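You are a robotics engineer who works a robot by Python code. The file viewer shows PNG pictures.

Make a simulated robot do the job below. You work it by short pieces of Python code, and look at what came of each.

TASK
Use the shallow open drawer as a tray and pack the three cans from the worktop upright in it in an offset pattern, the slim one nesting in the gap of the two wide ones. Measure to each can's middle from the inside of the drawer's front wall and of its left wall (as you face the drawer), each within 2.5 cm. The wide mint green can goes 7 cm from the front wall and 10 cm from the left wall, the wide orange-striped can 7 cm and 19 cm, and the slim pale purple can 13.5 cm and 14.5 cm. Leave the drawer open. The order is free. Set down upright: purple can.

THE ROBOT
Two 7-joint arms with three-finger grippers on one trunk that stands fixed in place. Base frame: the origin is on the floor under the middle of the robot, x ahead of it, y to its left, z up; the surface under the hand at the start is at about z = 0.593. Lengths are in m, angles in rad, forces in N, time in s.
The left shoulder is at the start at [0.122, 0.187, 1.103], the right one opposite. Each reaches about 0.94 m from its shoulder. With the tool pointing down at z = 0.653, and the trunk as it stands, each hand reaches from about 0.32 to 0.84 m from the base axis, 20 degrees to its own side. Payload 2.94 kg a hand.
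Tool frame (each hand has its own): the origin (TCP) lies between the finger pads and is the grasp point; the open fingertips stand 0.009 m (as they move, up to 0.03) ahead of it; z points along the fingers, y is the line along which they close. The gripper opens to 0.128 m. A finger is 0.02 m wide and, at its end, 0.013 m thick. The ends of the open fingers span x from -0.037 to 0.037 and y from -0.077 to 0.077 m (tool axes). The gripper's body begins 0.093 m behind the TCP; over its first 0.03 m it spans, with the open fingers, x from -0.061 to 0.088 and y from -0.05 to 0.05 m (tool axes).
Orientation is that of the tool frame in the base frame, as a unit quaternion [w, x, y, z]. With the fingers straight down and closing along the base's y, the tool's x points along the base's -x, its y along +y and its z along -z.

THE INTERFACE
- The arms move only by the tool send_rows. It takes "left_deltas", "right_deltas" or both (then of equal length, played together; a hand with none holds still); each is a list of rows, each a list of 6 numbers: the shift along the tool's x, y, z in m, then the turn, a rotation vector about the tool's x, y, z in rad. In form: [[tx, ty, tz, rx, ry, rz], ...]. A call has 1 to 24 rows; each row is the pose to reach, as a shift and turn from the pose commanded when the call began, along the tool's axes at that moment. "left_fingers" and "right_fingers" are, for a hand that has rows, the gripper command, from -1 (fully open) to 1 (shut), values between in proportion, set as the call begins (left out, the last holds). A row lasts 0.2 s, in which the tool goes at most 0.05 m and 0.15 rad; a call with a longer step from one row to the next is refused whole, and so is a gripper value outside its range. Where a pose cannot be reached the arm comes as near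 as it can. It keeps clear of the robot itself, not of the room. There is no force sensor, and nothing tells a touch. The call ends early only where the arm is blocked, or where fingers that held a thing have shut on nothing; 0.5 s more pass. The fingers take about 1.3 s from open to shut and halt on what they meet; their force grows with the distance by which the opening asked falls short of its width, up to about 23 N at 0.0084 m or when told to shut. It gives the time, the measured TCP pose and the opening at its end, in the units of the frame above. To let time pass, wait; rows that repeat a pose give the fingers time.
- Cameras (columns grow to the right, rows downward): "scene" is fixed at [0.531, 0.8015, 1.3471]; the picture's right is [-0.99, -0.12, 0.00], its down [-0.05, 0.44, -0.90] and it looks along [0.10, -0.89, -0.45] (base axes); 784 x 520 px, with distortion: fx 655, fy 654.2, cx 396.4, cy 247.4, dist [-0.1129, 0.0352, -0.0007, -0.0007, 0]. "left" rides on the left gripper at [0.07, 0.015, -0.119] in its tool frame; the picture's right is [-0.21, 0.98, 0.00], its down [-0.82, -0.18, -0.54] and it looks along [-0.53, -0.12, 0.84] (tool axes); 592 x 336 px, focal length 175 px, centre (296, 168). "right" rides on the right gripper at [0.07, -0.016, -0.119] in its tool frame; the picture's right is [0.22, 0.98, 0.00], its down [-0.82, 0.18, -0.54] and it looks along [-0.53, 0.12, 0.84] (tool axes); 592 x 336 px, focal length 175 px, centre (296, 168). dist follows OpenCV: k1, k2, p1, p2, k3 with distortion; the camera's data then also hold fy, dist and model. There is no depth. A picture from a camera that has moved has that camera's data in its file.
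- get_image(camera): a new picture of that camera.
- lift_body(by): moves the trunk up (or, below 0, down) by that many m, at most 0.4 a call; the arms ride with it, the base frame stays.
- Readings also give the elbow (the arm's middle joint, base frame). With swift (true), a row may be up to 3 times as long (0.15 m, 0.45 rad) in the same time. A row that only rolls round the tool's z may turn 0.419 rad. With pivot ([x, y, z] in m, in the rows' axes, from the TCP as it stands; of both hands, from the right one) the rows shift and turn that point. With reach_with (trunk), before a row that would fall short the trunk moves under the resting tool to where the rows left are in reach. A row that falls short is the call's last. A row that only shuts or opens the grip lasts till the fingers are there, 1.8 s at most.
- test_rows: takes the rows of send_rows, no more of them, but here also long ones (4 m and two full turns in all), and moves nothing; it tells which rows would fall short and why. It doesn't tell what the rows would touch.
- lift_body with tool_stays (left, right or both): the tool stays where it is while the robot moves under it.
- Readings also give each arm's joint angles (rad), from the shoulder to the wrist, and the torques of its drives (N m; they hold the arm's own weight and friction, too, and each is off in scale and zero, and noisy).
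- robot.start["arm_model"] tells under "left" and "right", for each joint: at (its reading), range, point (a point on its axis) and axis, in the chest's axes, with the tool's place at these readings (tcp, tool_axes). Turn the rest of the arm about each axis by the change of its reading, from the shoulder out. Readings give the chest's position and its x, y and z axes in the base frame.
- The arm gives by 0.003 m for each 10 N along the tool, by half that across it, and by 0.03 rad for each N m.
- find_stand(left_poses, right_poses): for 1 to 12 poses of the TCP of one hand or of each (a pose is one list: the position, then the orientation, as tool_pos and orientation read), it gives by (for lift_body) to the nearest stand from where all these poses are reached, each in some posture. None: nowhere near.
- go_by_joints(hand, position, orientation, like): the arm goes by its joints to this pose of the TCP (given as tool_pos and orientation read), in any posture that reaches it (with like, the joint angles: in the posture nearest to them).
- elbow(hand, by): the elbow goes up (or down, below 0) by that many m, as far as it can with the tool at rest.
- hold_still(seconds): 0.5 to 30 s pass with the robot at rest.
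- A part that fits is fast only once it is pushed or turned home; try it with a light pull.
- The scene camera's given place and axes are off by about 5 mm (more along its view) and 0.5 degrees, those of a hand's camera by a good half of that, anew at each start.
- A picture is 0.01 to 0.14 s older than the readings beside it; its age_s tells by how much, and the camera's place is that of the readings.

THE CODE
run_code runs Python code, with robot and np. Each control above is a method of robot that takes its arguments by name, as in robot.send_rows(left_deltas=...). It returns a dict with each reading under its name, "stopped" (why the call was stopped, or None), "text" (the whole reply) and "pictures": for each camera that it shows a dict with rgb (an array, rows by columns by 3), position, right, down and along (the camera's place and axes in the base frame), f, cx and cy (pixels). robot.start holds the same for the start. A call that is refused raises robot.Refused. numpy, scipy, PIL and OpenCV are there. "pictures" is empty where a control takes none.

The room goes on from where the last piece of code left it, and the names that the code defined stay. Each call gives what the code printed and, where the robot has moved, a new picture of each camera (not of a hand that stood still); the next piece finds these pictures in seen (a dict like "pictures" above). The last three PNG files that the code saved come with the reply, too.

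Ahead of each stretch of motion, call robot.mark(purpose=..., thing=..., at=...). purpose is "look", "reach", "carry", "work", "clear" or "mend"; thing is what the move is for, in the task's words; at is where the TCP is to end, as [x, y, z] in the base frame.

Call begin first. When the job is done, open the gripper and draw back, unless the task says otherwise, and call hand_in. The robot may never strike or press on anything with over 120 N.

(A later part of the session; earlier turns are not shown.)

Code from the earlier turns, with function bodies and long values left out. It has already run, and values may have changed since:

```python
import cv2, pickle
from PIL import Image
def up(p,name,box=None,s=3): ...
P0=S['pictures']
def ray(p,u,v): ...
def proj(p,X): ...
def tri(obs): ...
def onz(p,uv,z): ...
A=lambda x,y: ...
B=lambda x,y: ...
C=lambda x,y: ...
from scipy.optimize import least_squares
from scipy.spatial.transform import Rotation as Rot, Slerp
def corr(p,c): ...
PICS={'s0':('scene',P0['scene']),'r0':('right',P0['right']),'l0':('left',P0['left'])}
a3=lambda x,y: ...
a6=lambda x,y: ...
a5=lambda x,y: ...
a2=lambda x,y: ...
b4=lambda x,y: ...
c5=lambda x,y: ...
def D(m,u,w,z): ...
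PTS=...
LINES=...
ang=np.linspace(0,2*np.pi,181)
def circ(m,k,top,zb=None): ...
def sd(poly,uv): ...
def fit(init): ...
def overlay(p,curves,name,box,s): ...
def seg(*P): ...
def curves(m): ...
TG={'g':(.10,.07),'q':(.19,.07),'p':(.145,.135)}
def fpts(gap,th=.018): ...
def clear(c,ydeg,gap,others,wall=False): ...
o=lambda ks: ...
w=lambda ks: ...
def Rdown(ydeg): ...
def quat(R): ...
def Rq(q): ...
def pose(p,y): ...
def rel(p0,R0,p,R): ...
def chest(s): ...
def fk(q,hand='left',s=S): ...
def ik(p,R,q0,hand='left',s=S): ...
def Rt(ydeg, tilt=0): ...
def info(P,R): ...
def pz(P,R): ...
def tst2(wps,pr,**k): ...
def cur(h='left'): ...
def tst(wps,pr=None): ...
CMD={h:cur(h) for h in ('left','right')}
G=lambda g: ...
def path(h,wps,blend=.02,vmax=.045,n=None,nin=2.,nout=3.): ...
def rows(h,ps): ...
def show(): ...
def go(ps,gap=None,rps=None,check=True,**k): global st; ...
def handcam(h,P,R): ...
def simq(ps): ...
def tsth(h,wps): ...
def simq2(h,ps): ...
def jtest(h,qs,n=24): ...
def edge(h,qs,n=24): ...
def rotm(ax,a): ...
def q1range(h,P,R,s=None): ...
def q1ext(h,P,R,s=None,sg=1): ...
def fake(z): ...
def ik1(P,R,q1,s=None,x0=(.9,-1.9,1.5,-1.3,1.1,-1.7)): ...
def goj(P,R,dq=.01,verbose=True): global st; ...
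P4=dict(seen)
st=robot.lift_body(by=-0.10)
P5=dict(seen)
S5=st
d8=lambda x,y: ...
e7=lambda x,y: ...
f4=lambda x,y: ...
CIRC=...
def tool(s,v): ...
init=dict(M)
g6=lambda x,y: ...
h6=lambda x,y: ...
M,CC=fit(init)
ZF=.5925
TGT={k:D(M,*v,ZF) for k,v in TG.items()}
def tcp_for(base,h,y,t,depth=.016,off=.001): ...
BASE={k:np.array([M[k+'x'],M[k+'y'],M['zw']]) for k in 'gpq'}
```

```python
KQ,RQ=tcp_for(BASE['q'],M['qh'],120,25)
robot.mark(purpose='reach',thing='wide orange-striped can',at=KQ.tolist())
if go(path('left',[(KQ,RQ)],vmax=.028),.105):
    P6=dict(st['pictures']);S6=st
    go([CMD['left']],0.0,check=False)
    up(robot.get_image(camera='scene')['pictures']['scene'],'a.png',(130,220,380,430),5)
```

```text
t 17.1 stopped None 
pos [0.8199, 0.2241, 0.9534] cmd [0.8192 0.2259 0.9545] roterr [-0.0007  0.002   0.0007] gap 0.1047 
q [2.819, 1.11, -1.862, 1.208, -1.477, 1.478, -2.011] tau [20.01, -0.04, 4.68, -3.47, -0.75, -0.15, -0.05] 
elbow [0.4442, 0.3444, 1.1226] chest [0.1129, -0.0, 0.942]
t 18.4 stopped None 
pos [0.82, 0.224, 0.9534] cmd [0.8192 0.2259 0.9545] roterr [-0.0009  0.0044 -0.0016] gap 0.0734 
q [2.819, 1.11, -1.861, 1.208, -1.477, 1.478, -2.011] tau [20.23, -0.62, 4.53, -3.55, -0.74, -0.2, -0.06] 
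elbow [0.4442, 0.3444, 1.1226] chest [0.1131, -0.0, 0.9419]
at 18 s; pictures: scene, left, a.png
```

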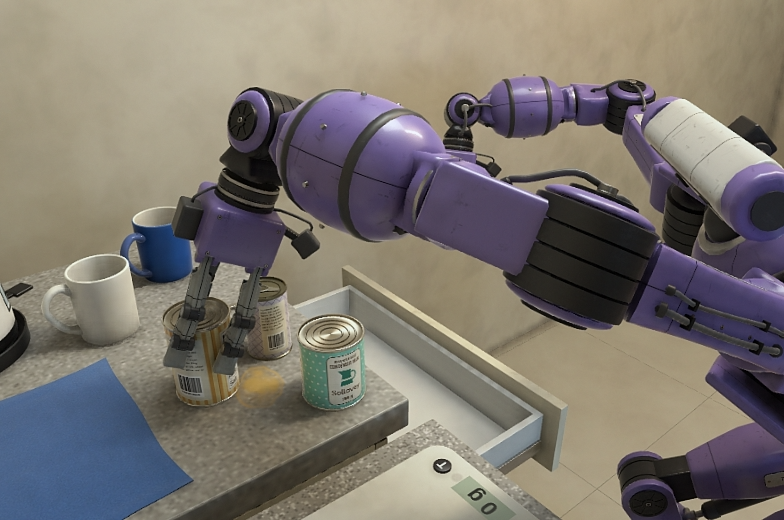

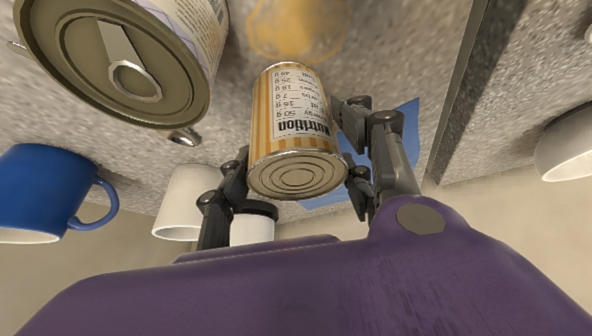

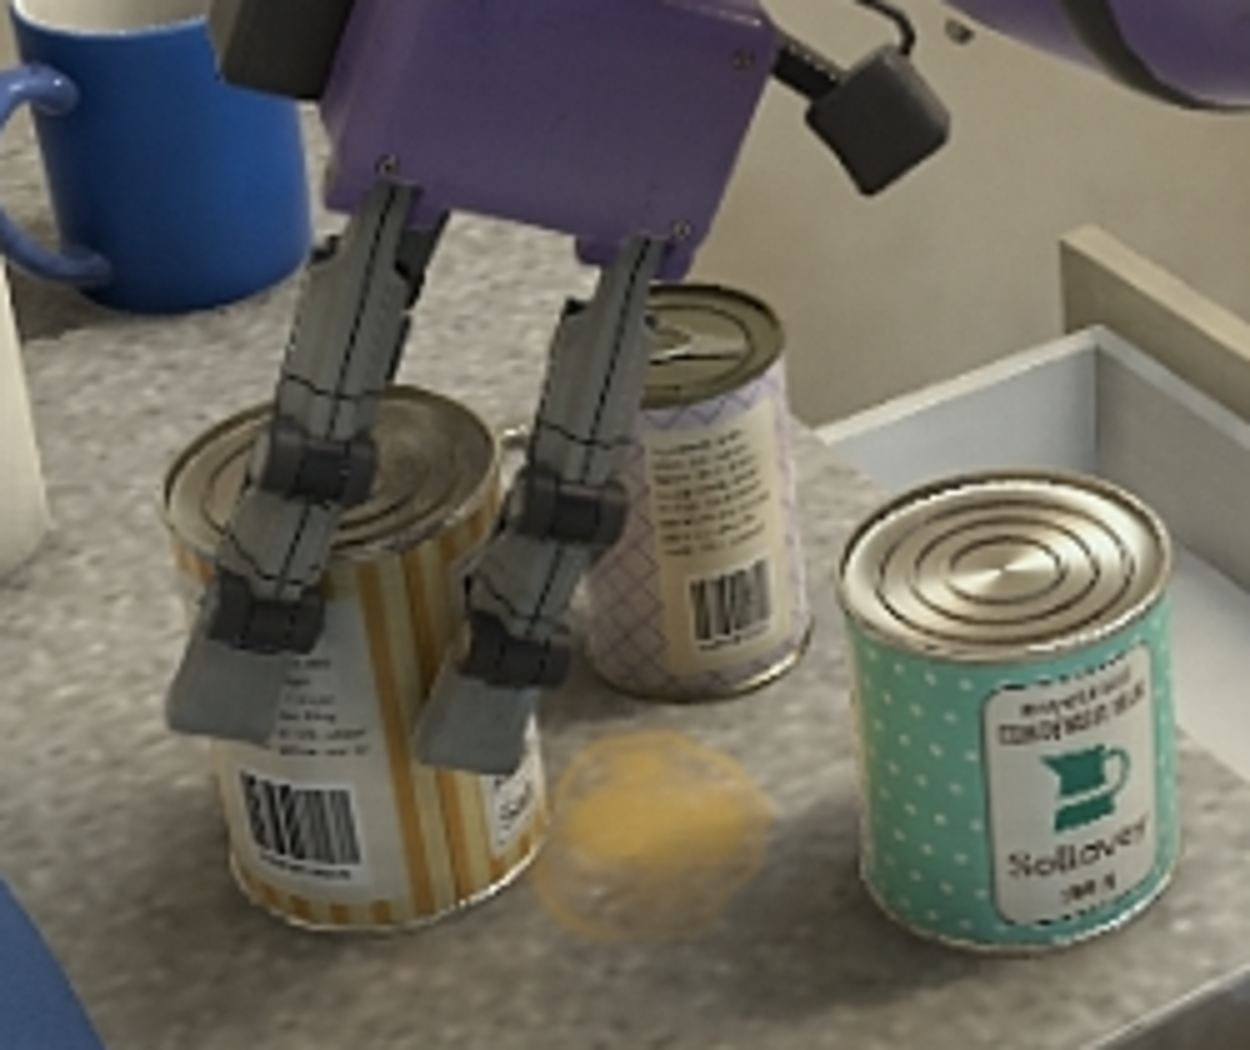

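```python
P7=dict(seen);S7=st
PQ,RQ2=tcp_for(TGT['q'],M['qh'],115,25)
ps=path('left',[([.812,.228,1.075],RQ),([.63,.055,1.06],Rt(117,25)),([PQ[0]+.003,PQ[1]+.012,.84],RQ2),(PQ+[0,0,.03],RQ2)],blend=.022,vmax=.046)
print(len(ps));print(np.array([p for p,_ in ps])[:9])
robot.mark(purpose='carry',thing='wide orange-striped can',at=PQ.tolist())
go(ps)
```

```text
20
[[0.8183 0.2261 0.9698]
 [0.8161 0.2268 1.0068]
 [0.8125 0.2265 1.0488]
 [0.7967 0.2133 1.0714]
 [0.7667 0.185  1.0713]
 [0.7352 0.155  1.0687]
 [0.7036 0.1249 1.0661]
 [0.672  0.0949 1.0634]
 [0.6425 0.0654 1.0583]]
t 22.9 stopped None 
pos [0.5947, -0.1027, 0.7045] cmd [ 0.5943 -0.1032  0.7066] roterr [0.0056 0.0018 0.0027] gap 0.0729 
q [2.801, 0.506, -2.023, 1.819, -1.553, 1.183, -0.887] tau [18.9, 6.83, 3.86, -3.28, -0.26, 0.54, -0.16] 
elbow [0.4849, 0.1291, 1.107] chest [0.1138, -0.0004, 0.9414]
at 23 s; pictures: scene, left
```

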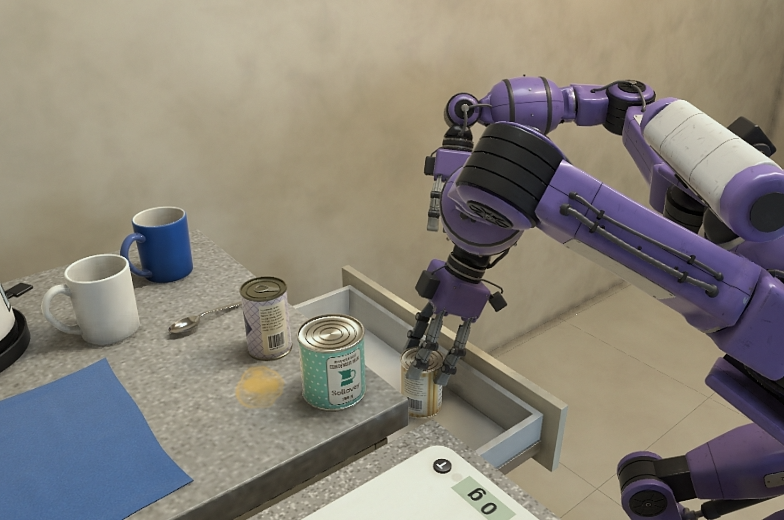

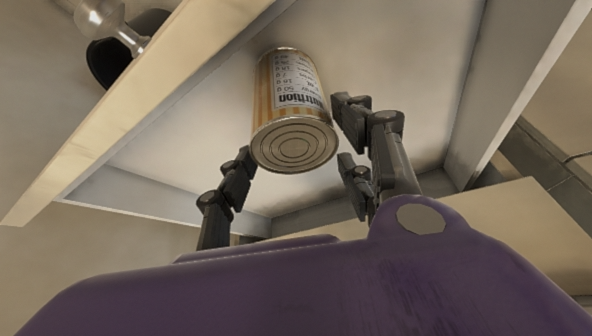

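```python
P8=dict(seen);S8=st
up(P8['left'],'a.png',(200,30,400,210),6)
up(P8['scene'],'b.png',(370,310,490,440),9)
r_=robot.get_image(camera='left');print(r_['text']);up(r_['pictures']['left'],'c.png',(200,30,400,210),6)
```

```text
taken
at 23 s; pictures: a.png, b.png, c.png
```

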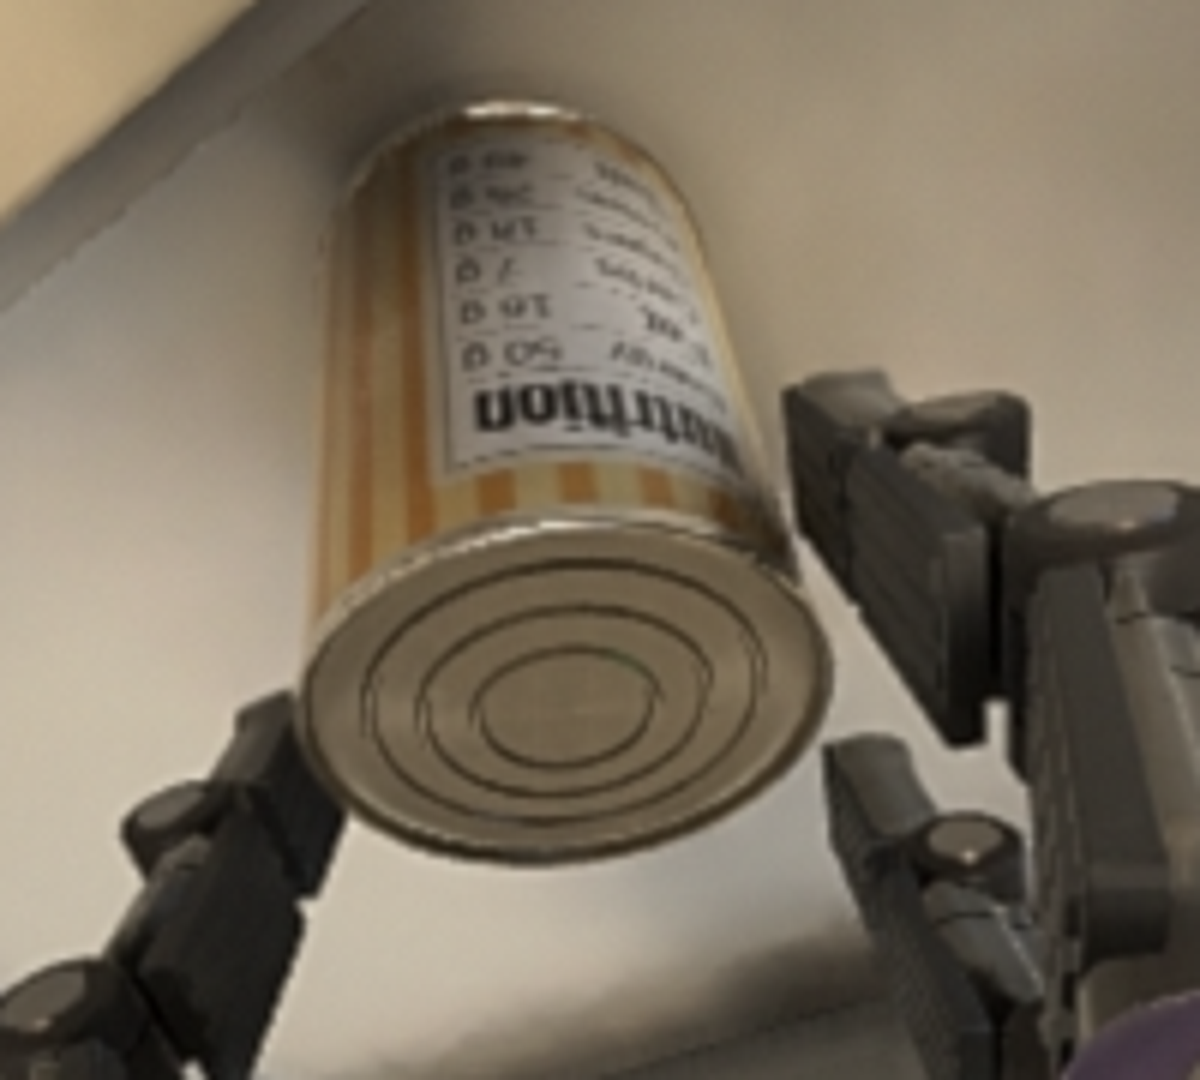

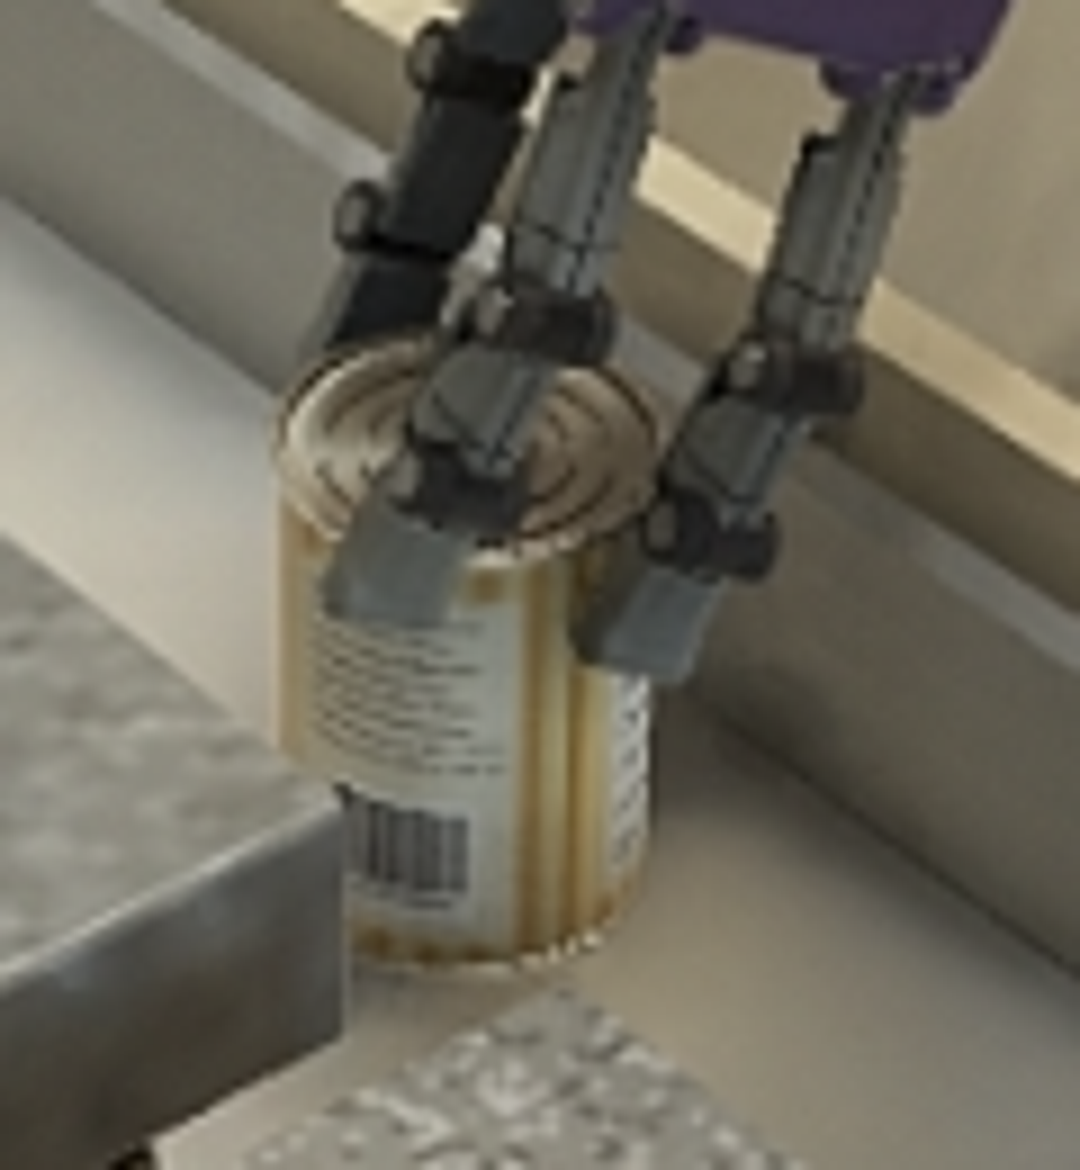

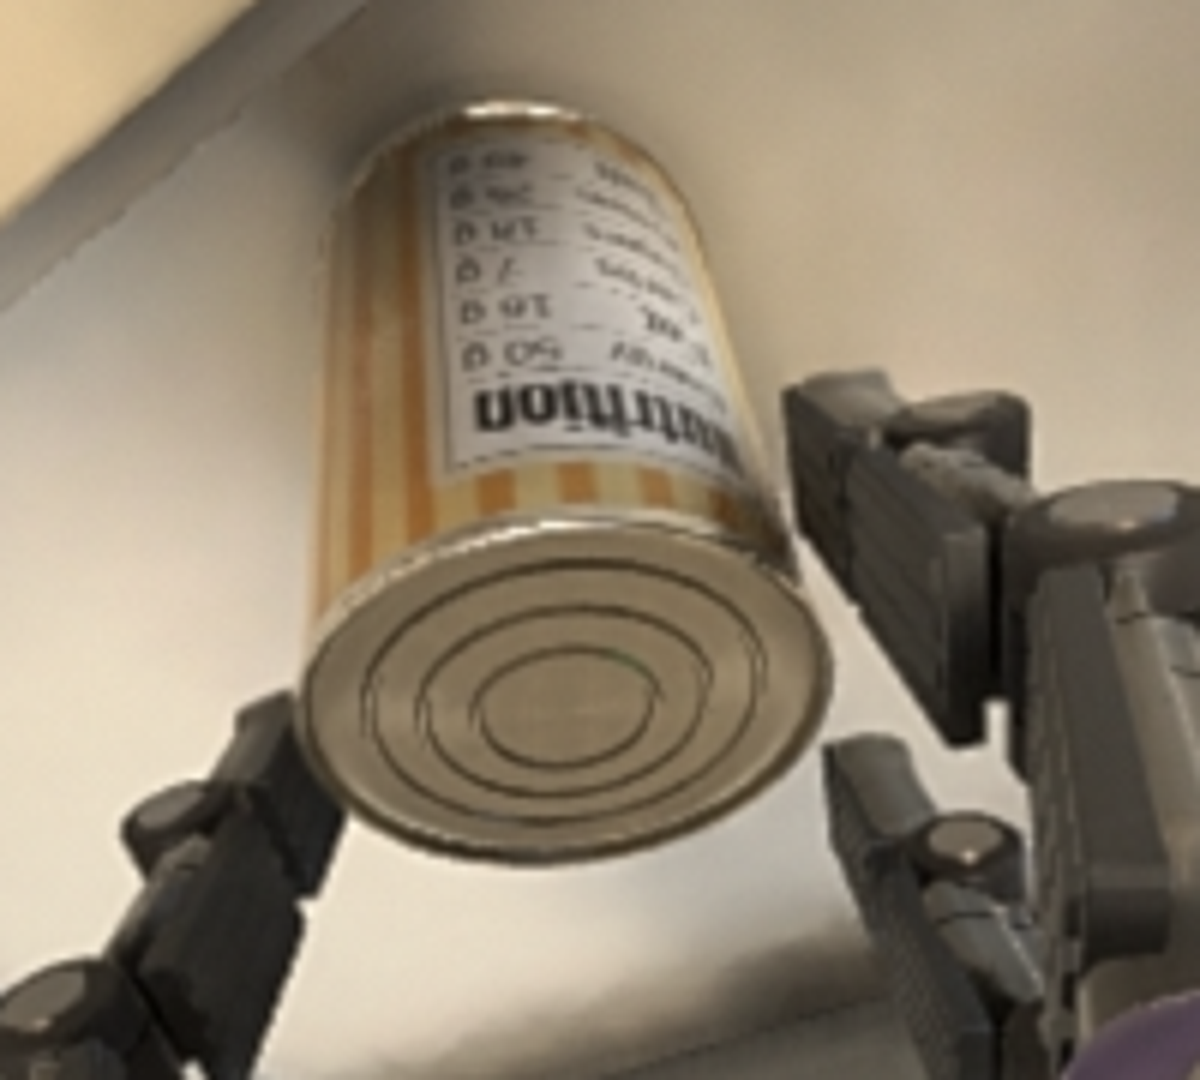

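```python
def cancirc(x,r,h,top):
    R=Rot.from_rotvec([x[3],x[4],0]);return x[:3]+R.apply(np.stack([r*np.cos(ang),r*np.sin(ang),0*ang+top*h],1))
def fitcan(k,obs,x0,upright=False):
    def r(x): return [sd(proj(c,cancirc(x,M[k+'r'],M[k+'h'],top)),np.array(uv)) for c,top,uvs in obs for uv in uvs]+list(x[3:]*(1000 if upright else .5))
    z=least_squares(r,np.r_[x0,0,0],x_scale=.01);print('can',k,z.x[:3],'tilt deg',np.degrees(z.x[3:]),'rms',np.sqrt((z.fun**2).mean()),'uw',uw(z.x));return z.x
def uw(X):
    c,s=np.cos(M['th']),np.sin(M['th']);d=np.array(X[:2])-[M['ox'],M['oy']];return np.array([d@[c,s],d@[-s,c]])
def pix(box,s,L): return [(box[0]+x/s-.5,box[1]+y/s-.5) for x,y in L]
lc=corr(P8['left'],CC['left']);sc=corr(P8['scene'],CC['scene'])
ol=[(lc,1,pix((200,30),6,[(297,710),(590,505),(834,675),(535,866),(400,557),(760,552),(370,825),(730,810)])),(lc,0,pix((200,30),6,[(510,98),(400,132),(620,128),(680,210),(345,190)]))]
os_=[(sc,1,pix((370,310),9,[(272,450),(660,440),(520,568),(370,345),(610,370)])),(sc,0,pix((370,310),9,[(470,978),(370,962),(590,950),(645,890)]))]
fitcan('q',ol,TGT['q']);xq=fitcan('q',ol+os_,TGT['q'])
overlay(lc,curves(M)[6:]+[cancirc(xq,M['qr'],M['qh'],t) for t in (0,1)],'a.png',(0,0,592,260),3)
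im=np.clip((r_['pictures']['left']['rgb'][:260].astype(float)-30)*1.5,0,255).astype(np.uint8);Image.fromarray(im).resize((1776,780),Image.BICUBIC).save('b.png')
```

```text
can q [ 0.597  -0.1039  0.5937] tilt deg [-0.6376 -0.9049] rms 0.40856355669829864 uw [0.192  0.0673]
can q [ 0.5976 -0.1035  0.5918] tilt deg [-0.7507 -0.5088] rms 0.6939244133734348 uw [0.1921 0.0681]
at 23 s; pictures: a.png, b.png
```

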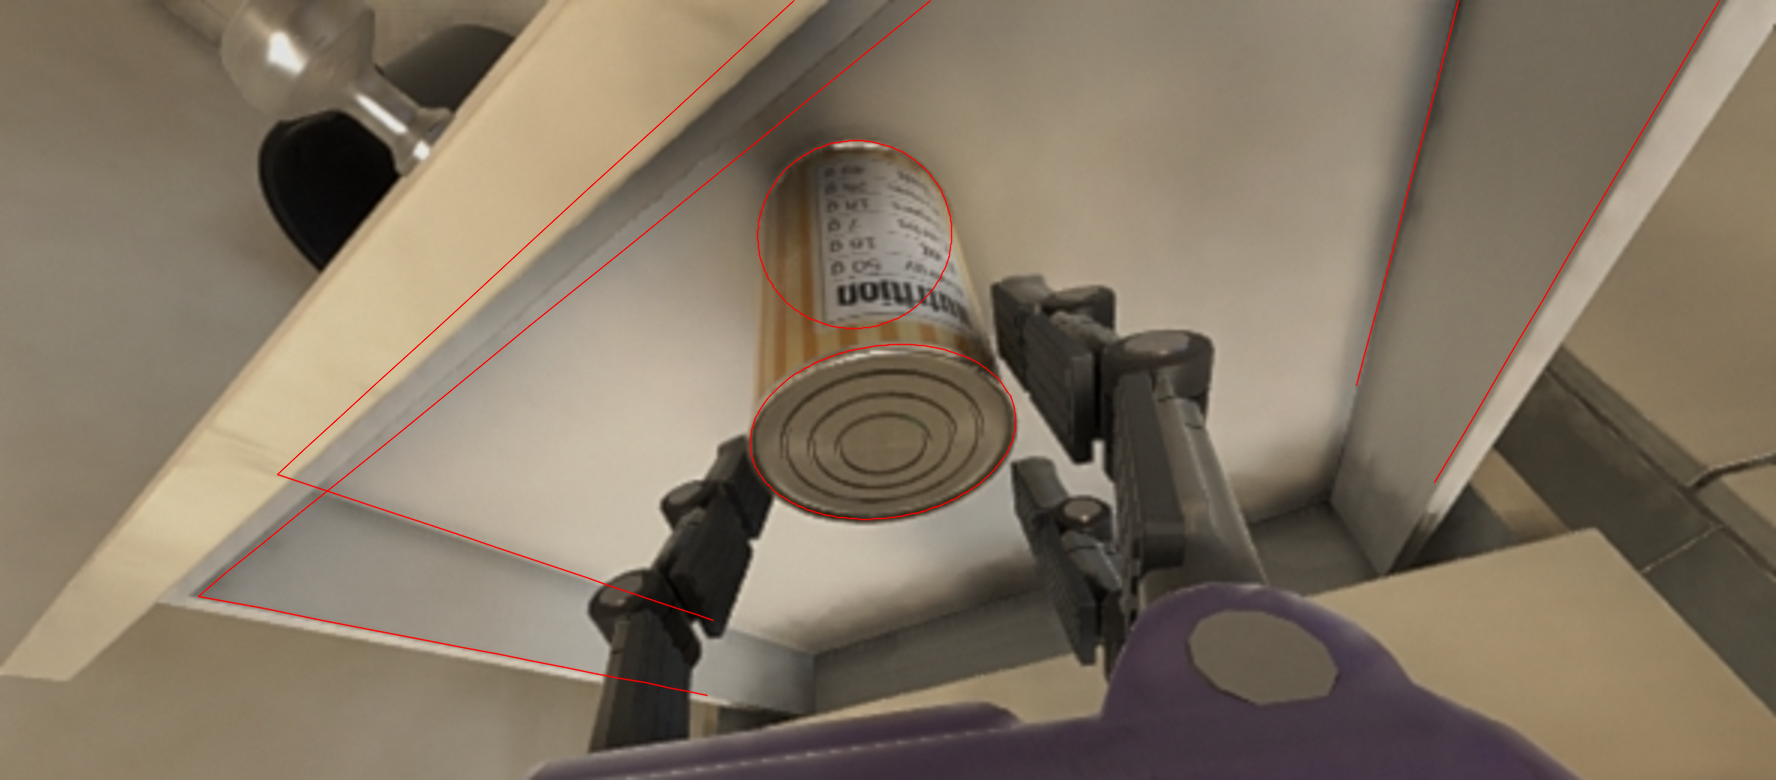

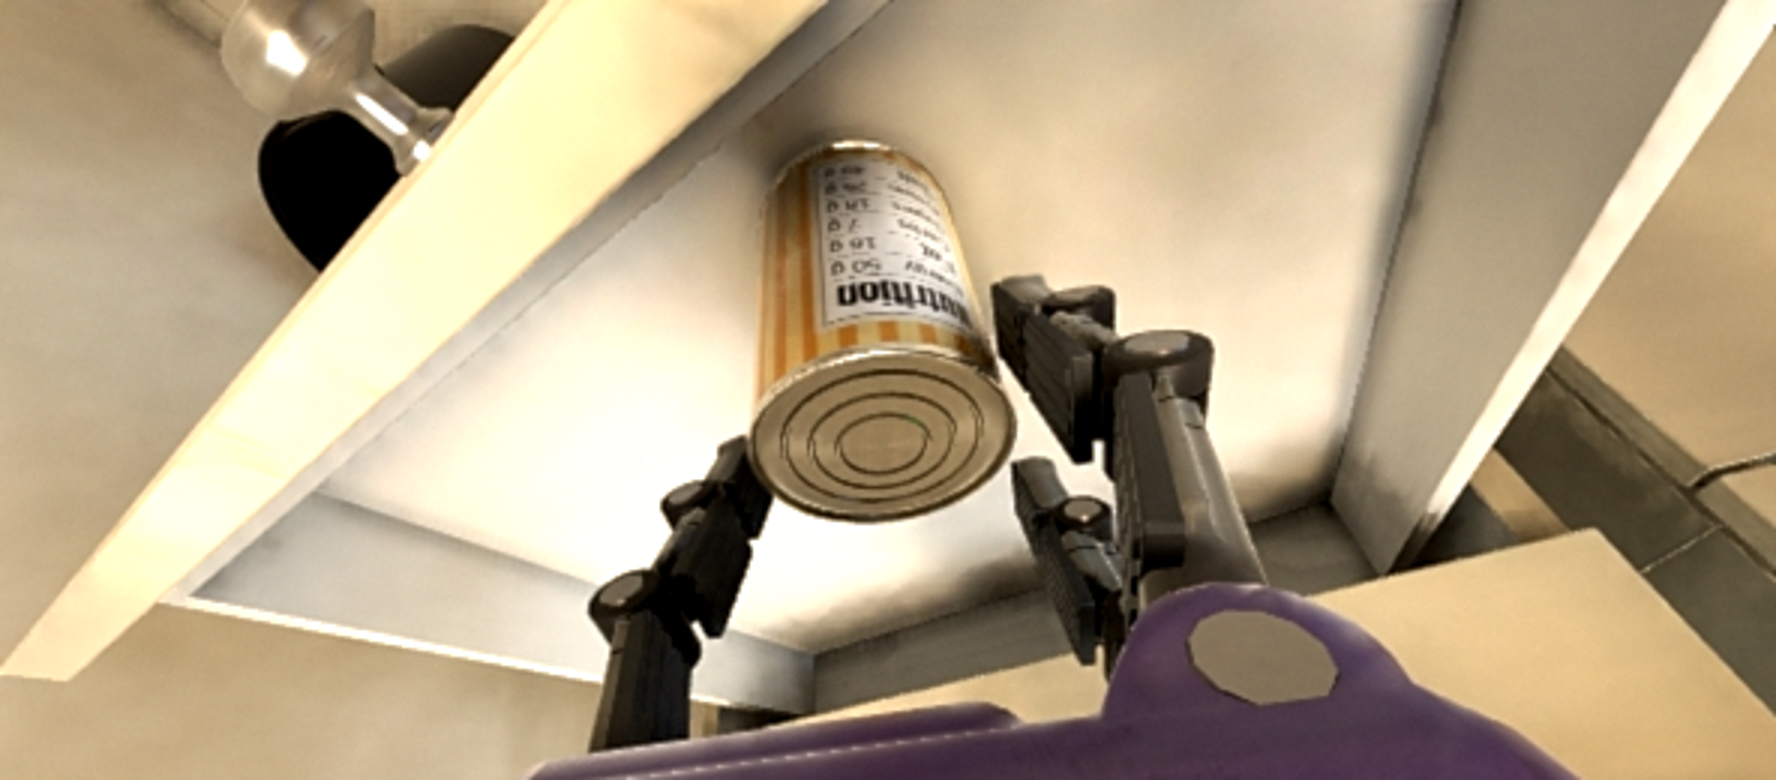

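```python
def intool(p,s,uv,x):
    o,d=ray(p,*uv);R=Rq(s['left_orientation']).inv();o=R.apply(o-s['left_tool_pos']);d=R.apply(d);return o+d*(x-o[0])/d[0]
for n,uv,x in (('k1',(1120,508),.038),('k2',(960,408),.038),('tip',(785,390),.037),('tip in',(800,530),.017),('pad top',(850,455),.037),('mid top',(945,535),.037),('far tip',(822,748),-.017),('thumb k2',(165,820),.011),('thumb k1',(45,1005),.011),('thumb tip',(290,690),.01)):
    print(n,intool(lc,S8,pix((200,30),6,[uv])[0],x))
a=P0['scene']['rgb'].astype(float);b=P8['scene']['rgb'].astype(float)
def shift(box,a=a,b=b):
    f=lambda i:i[box[1]:box[3],box[0]:box[2]].mean(2);A_,B_=f(a),f(b)
    return np.round(cv2.phaseCorrelate(A_-A_.mean(),B_-B_.mean(),cv2.createHanningWindow(A_.shape[::-1],cv2.CV_64F))[0],2)
print('purple',shift((242,272,292,362)),'green',shift((296,312,368,412)),'drawer',shift((510,385,574,475)),'mug',shift((44,250,140,346)))
print(S8['pictures'].keys())
ims=[p['left']['rgb'][30:230,190:420] for p in (P6,S7['pictures'],P7,S8['pictures']) if 'left' in p]
Image.fromarray(np.hstack(ims)).resize((460*len(ims),400),Image.BICUBIC).save('a.png')
```

```text
k1 [ 0.038   0.0506 -0.0408]
k2 [ 0.038   0.0501 -0.0028]
tip [0.037  0.0366 0.0289]
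tip in [0.017  0.0369 0.0308]
pad top [ 0.037   0.0372 -0.0077]
mid top [ 0.037   0.0387 -0.0361]
far tip [-0.017   0.0361  0.0259]
thumb k2 [ 0.011  -0.0512 -0.009 ]
thumb k1 [ 0.011  -0.0521 -0.0431]
thumb tip [ 0.01   -0.0436  0.0278]
purple [0.   0.07] green [0.   0.05] drawer [-0.02 -0.05] mug [-0.04  0.05]
dict_keys([])
at 23 s; pictures: a.png
```

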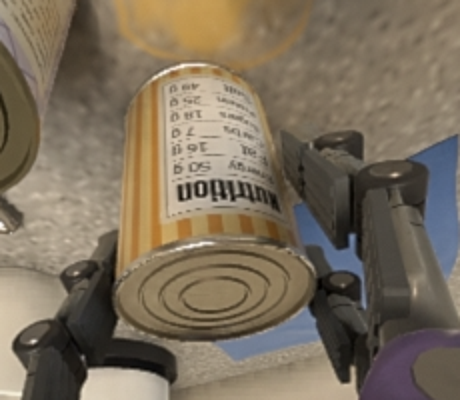

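```python
Pc,Rc=CMD['left']
KP,RP=tcp_for(BASE['p'],M['ph'],150,0,depth=.026,off=.0027)
robot.mark(purpose='clear',thing='wide orange-striped can',at=(Pc+[0,0,.08]).tolist())
if go([(Pc-[0,0,.0015],Rc)]*2,.09):
    robot.mark(purpose='reach',thing='slim pale purple can',at=KP.tolist())
    ps=path('left',[(Pc+[0,0,.09],Rt(117,23)),([.63,.0,1.0],Rt(138,9)),(KP+[-.012,-.006,.075],RP)],blend=.03,vmax=.047)
    print(len(ps));go(ps,.09)
```

```text
t 23.4 stopped None 
pos [0.5937, -0.1034, 0.7037] cmd [ 0.5943 -0.1032  0.7051] roterr [0.0062 0.0059 0.0053] gap 0.0896 
q [2.8, 0.504, -2.023, 1.817, -1.553, 1.183, -0.887] tau [19.12, 6.91, 3.79, -2.89, -0.57, 0.32, -0.05] 
elbow [0.487, 0.1272, 1.1069] chest [0.1136, -0.0002, 0.9415]
14
t: 25.9
left_tool_pos: [0.6543, 0.022, 0.9964]
left_orientation: [0.058, -0.42, 0.906, 0.025]
left_finger_gap: 0.0896
left_joint angles: [2.813, 0.913, -1.491, 1.374, -1.21, 1.861, -1.204]
left_joint torques: [19.51, 1.71, 4.71, -2.78, -0.16, 0.1, 0.0]
left_elbow: [0.4647, 0.2762, 1.138]
right_tool_pos: [0.5703, -0.4087, 0.7979]
right_orientation: [0.04, 0.005, 0.976, 0.216]
right_finger_gap: 0.1278
right_joint angles: [2.164, 2.014, -1.464, 1.7, -0.913, 1.36, -3.011]
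right_joint torques: [7.12, 4.08, 13.56, -2.46, 0.8, -0.16, -0.1]
right_elbow: [0.2172, -0.539, 1.026]
left joints allow a turn about the tool's z of: [0.175, -4.189]
trunk travel left (down, up): [-0.148, 0.399]
chest position: [0.1138, 0.0017, 0.9435]
chest axes: [[0.7357, -0.0003, -0.6773], [-0.0001, 1.0, -0.0005], [0.6773, 0.0004, 0.7357]]
stopped in row 11 (left hand): the arm was blocked (arm near the robot's body); the commanded pose is now the measured one
t 25.9 stopped stopped in row 11 (left hand): the arm was blocked (arm near the robot's body); the commanded pose is now the measured one 
pos [0.6543, 0.022, 0.9964] cmd [0.6543 0.022  0.9964] roterr [0. 0. 0.] gap 0.0896 
q [2.813, 0.913, -1.491, 1.374, -1.21, 1.861, -1.204] tau [19.51, 1.71, 4.71, -2.78, -0.16, 0.1, 0.0] 
elbow [0.4647, 0.2762, 1.138] chest [0.1138, 0.0017, 0.9435]
at 26 s; pictures: scene, left
```

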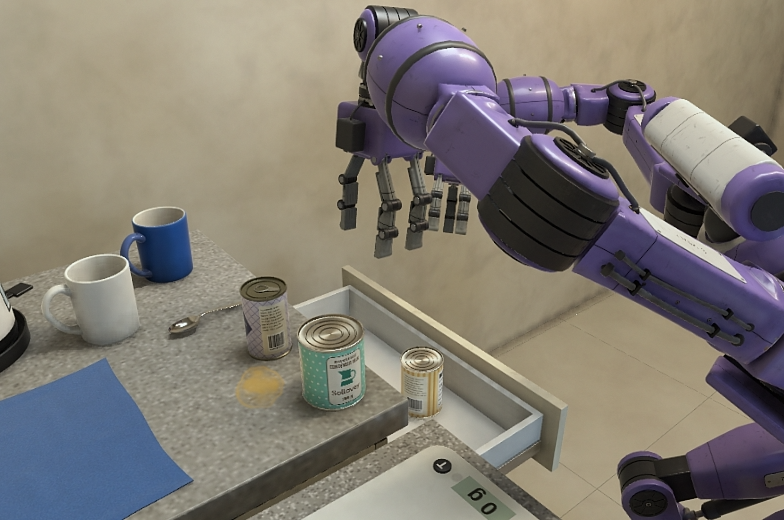

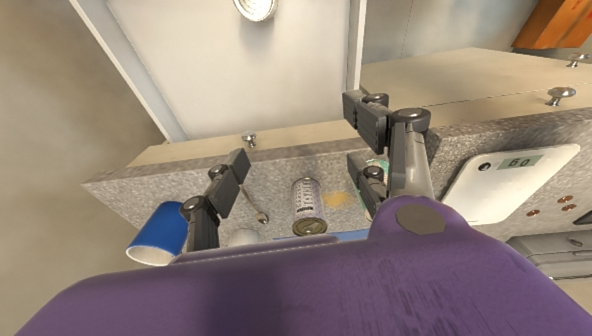

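```python
P9=dict(seen);S9=st
def elb(by=.03):
    global st
    st=robot.elbow(hand='left',by=by);show()
    if st['stopped']: CMD['left']=cur()
robot.mark(purpose='mend',thing='left elbow, away from the body guard',at=CMD['left'][0].tolist())
elb()
robot.mark(purpose='reach',thing='slim pale purple can',at=KP.tolist())
ps=path('left',[(KP+[-.002,-.002,.068],RP)],vmax=.045)
go(ps,.09)
```

```text
t 26.6 stopped None 
pos [0.6537, 0.0198, 0.996] cmd [0.6543 0.022  0.9964] roterr [ 0.0019  0.0009 -0.0017] gap 0.0896 
q [2.918, 0.911, -1.672, 1.375, -1.11, 1.768, -1.244] tau [18.09, 2.31, 4.37, -4.09, -0.17, 0.07, -0.12] 
elbow [0.4495, 0.2714, 1.1626] chest [0.1126, -0.0006, 0.9436]
NOT SENT: left hand would fall short: row 5 (row 5: the arm would meet the robot's body; short by 0.011 m and 0.017 rad; the last pose is in reach with the trunk moved by -0.05 m; with reach_with the robot looks for a place from which the rows are in reach)
at 27 s; pictures: scene
```

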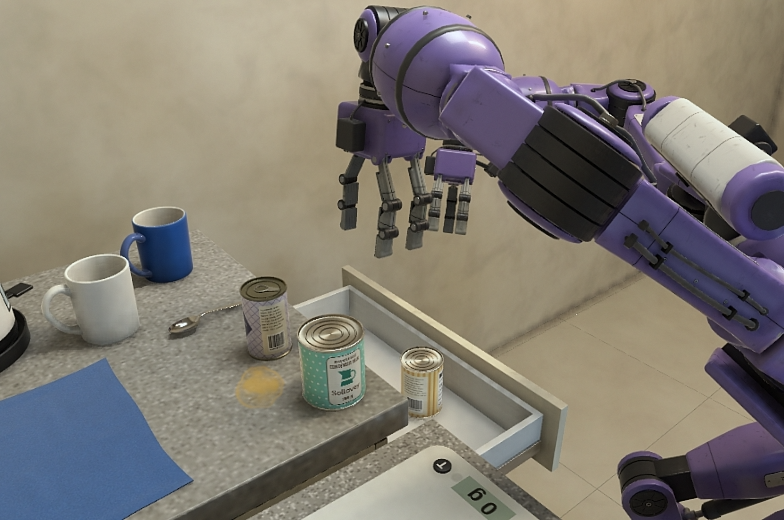

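```python
PP,RP2=tcp_for(TGT['p'],M['ph'],150,0,depth=.026,off=.0027)
for t in (0,3,6):
    ps=path('left',[(KP+[-.006,-.008,.068],Rt(147,t)),(KP,RP)],blend=.01,vmax=.035)
    print(t,len(ps),tsth('left',ps),'|',tsth('left',ps+[(KP+[-.003,-.003,.03],RP),([.63,.0,.95],RP),([PP[0],PP[1],.8],RP),(PP,RP)]))
for P in (KP+[0,0,.068],KP,PP): print(q1ext('left',P,RP),ik1(P,RP,2.9))
up(P9['scene'],'a.png',(370,310,490,440),8)
overlay(corr(P9['left'],CC['left']),curves(M)[:4]+curves(M)[6:]+[cancirc(xq,M['qr'],M['qh'],t) for t in (0,1)],'b.png',(60,0,420,250),4)
overlay(corr(P9['scene'],CC['scene']),curves(M)[6:]+[cancirc(xq,M['qr'],M['qh'],t) for t in (0,1)],'a.png',(370,310,490,440),7)
```

```text
0 9 every row is in reach | left SHORT: row 13 (row 13: the robot's body; short by 0.023 m and 0.0 rad; other posture ok)
3 9 every row is in reach | left SHORT: row 13 (row 13: the robot's body; short by 0.024 m and 0.0 rad; other posture ok)
6 9 every row is in reach | left SHORT: row 13 (row 13: the robot's body; short by 0.024 m and 0.0 rad; other posture ok)
[ 2.97  0.75 -2.35  0.69 -0.65  1.71 -1.78] (array([ 2.9   ,  0.803 , -2.0955,  0.6972, -0.8627,  1.7708, -1.7194]), np.float64(3.5481963544504264e-09))
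[ 2.97  0.81 -2.42  0.92 -0.63  1.51 -1.73] (array([ 2.9   ,  0.8645, -2.2104,  0.9268, -0.8019,  1.5721, -1.6594]), np.float64(3.321434526814442e-08))
[ 2.93  0.51 -2.57  1.71 -0.65  0.63 -1.17] (array([ 2.9   ,  0.5611, -2.4995,  1.7151, -0.7639,  0.677 , -1.085 ]), np.float64(2.0022164198822096e-10))
at 27 s; pictures: scene, b.png, a.png
```

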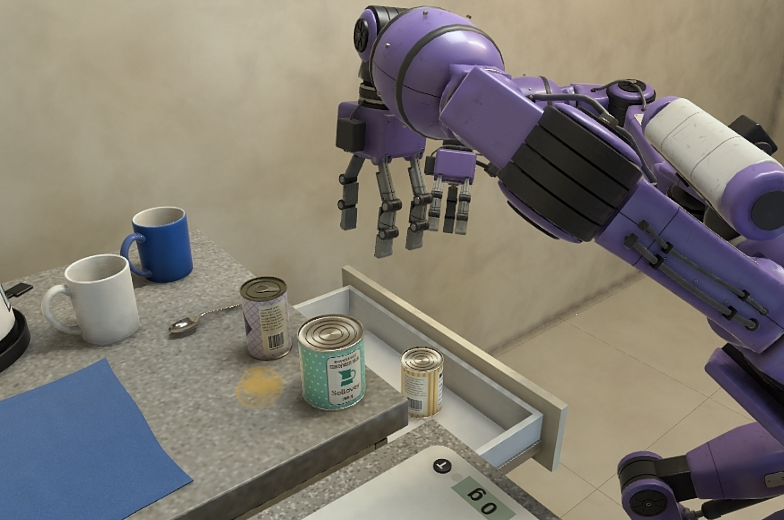

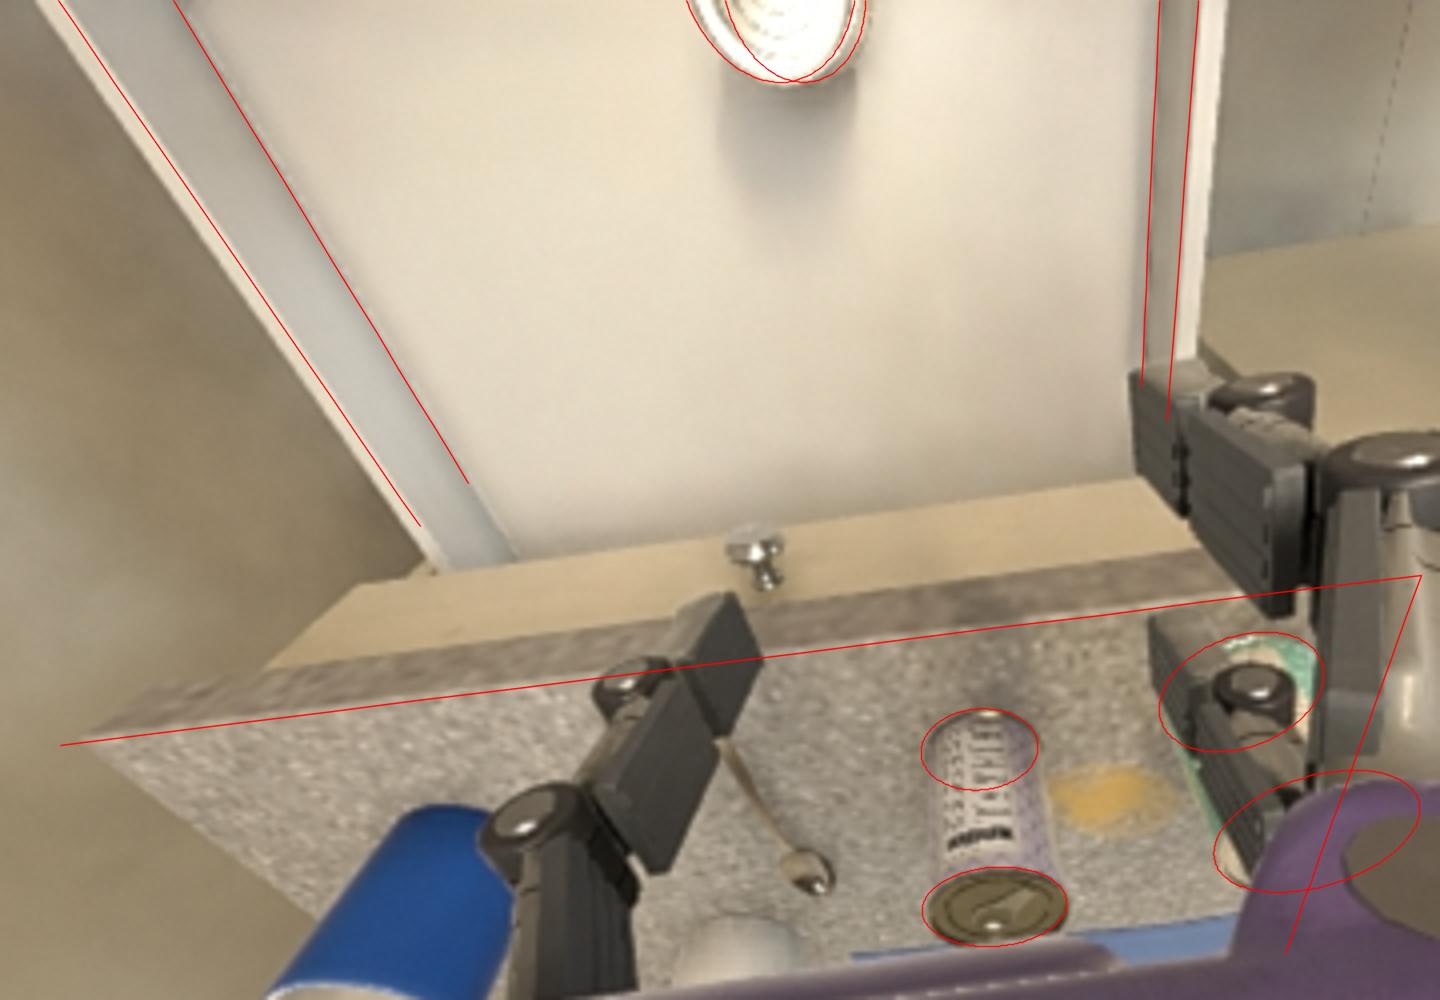

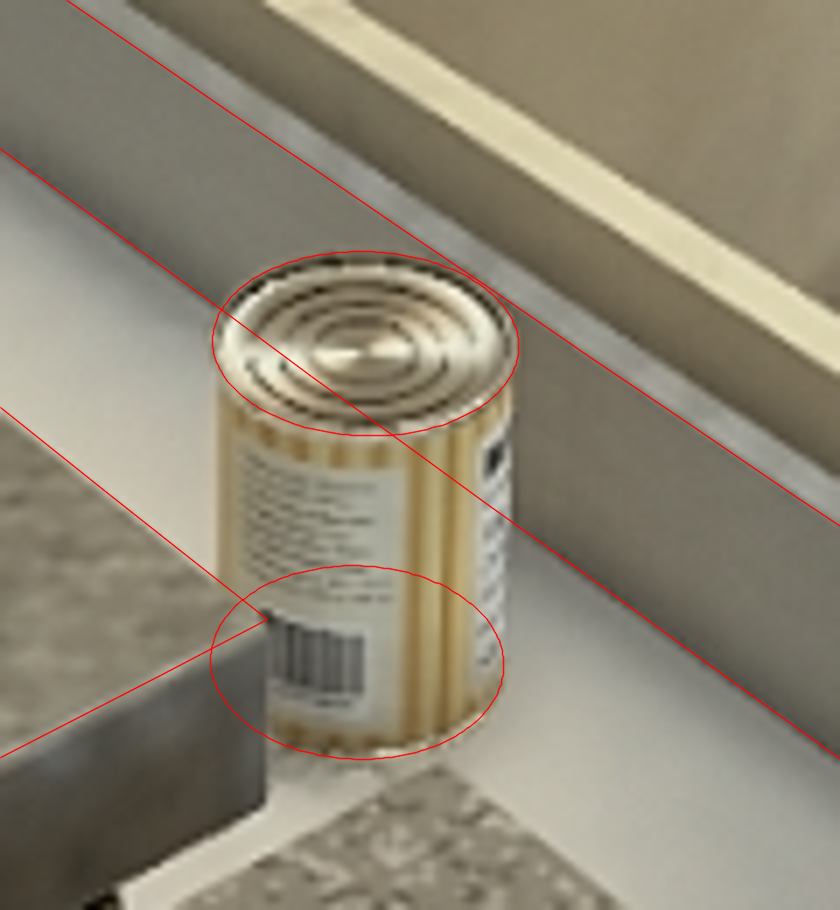

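```python
ps=path('left',[(KP+[-.003,-.004,.068],Rt(148,3)),(KP,RP)],blend=.01,vmax=.035)
robot.mark(purpose='reach',thing='slim pale purple can',at=KP.tolist())
if go(ps,.09):
    go([CMD['left']]*3,0.0,check=False)
    up(robot.get_image(camera='scene')['pictures']['scene'],'a.png',(180,220,380,420),5)
```

```text
NOT SENT: left hand would fall short: row 6 (row 6: the arm would meet the robot's body; short by 0.008 m and 0.017 rad; the last pose is in reach with the trunk moved by -0.1 m; with reach_with the robot looks for a place from which the rows are in reach)
at 27 s; pictures: scene
```

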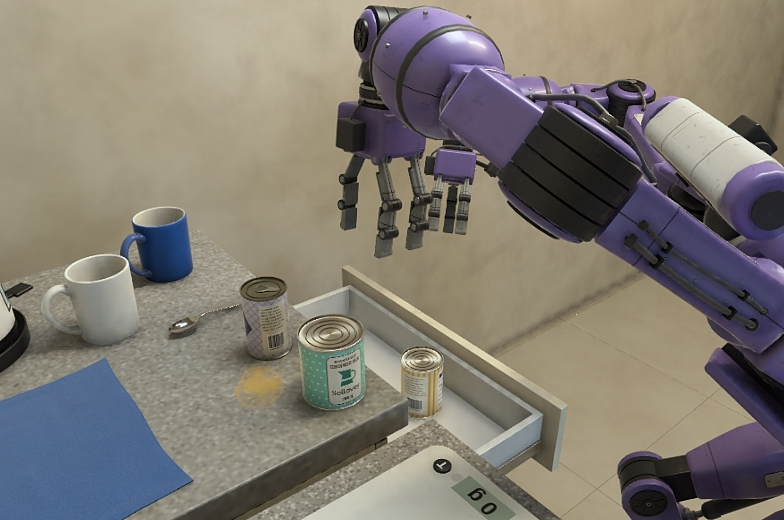

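```python
ps=path('left',[(KP+[-.006,-.008,.068],Rt(147,6)),(KP,RP)],blend=.01,vmax=.035)
robot.mark(purpose='reach',thing='slim pale purple can',at=KP.tolist())
if go(ps,.09):
    go([CMD['left']]*3,0.0,check=False)
    up(robot.get_image(camera='scene')['pictures']['scene'],'a.png',(180,220,380,420),5)
```

```text
t 29.0 stopped None 
pos [0.7767, 0.138, 0.9296] cmd [0.7758 0.1392 0.9304] roterr [ 0.0027 -0.0007 -0.0044] gap 0.0896 
q [2.892, 0.869, -2.175, 0.932, -0.831, 1.581, -1.644] tau [21.47, 0.82, 2.76, -5.29, -0.08, 0.09, -0.01] 
elbow [0.4662, 0.2628, 1.1431] chest [0.112, 0.0007, 0.9424]
t 30.6 stopped None 
pos [0.7747, 0.1373, 0.9308] cmd [0.7758 0.1392 0.9304] roterr [ 0.0037 -0.0025  0.    ] gap 0.0509 
q [2.892, 0.869, -2.173, 0.932, -0.833, 1.583, -1.644] tau [21.53, 1.01, 2.79, -5.51, -0.01, 0.02, -0.08] 
elbow [0.464, 0.2625, 1.1426] chest [0.112, 0.0008, 0.9424]
at 31 s; pictures: scene, left, a.png
```

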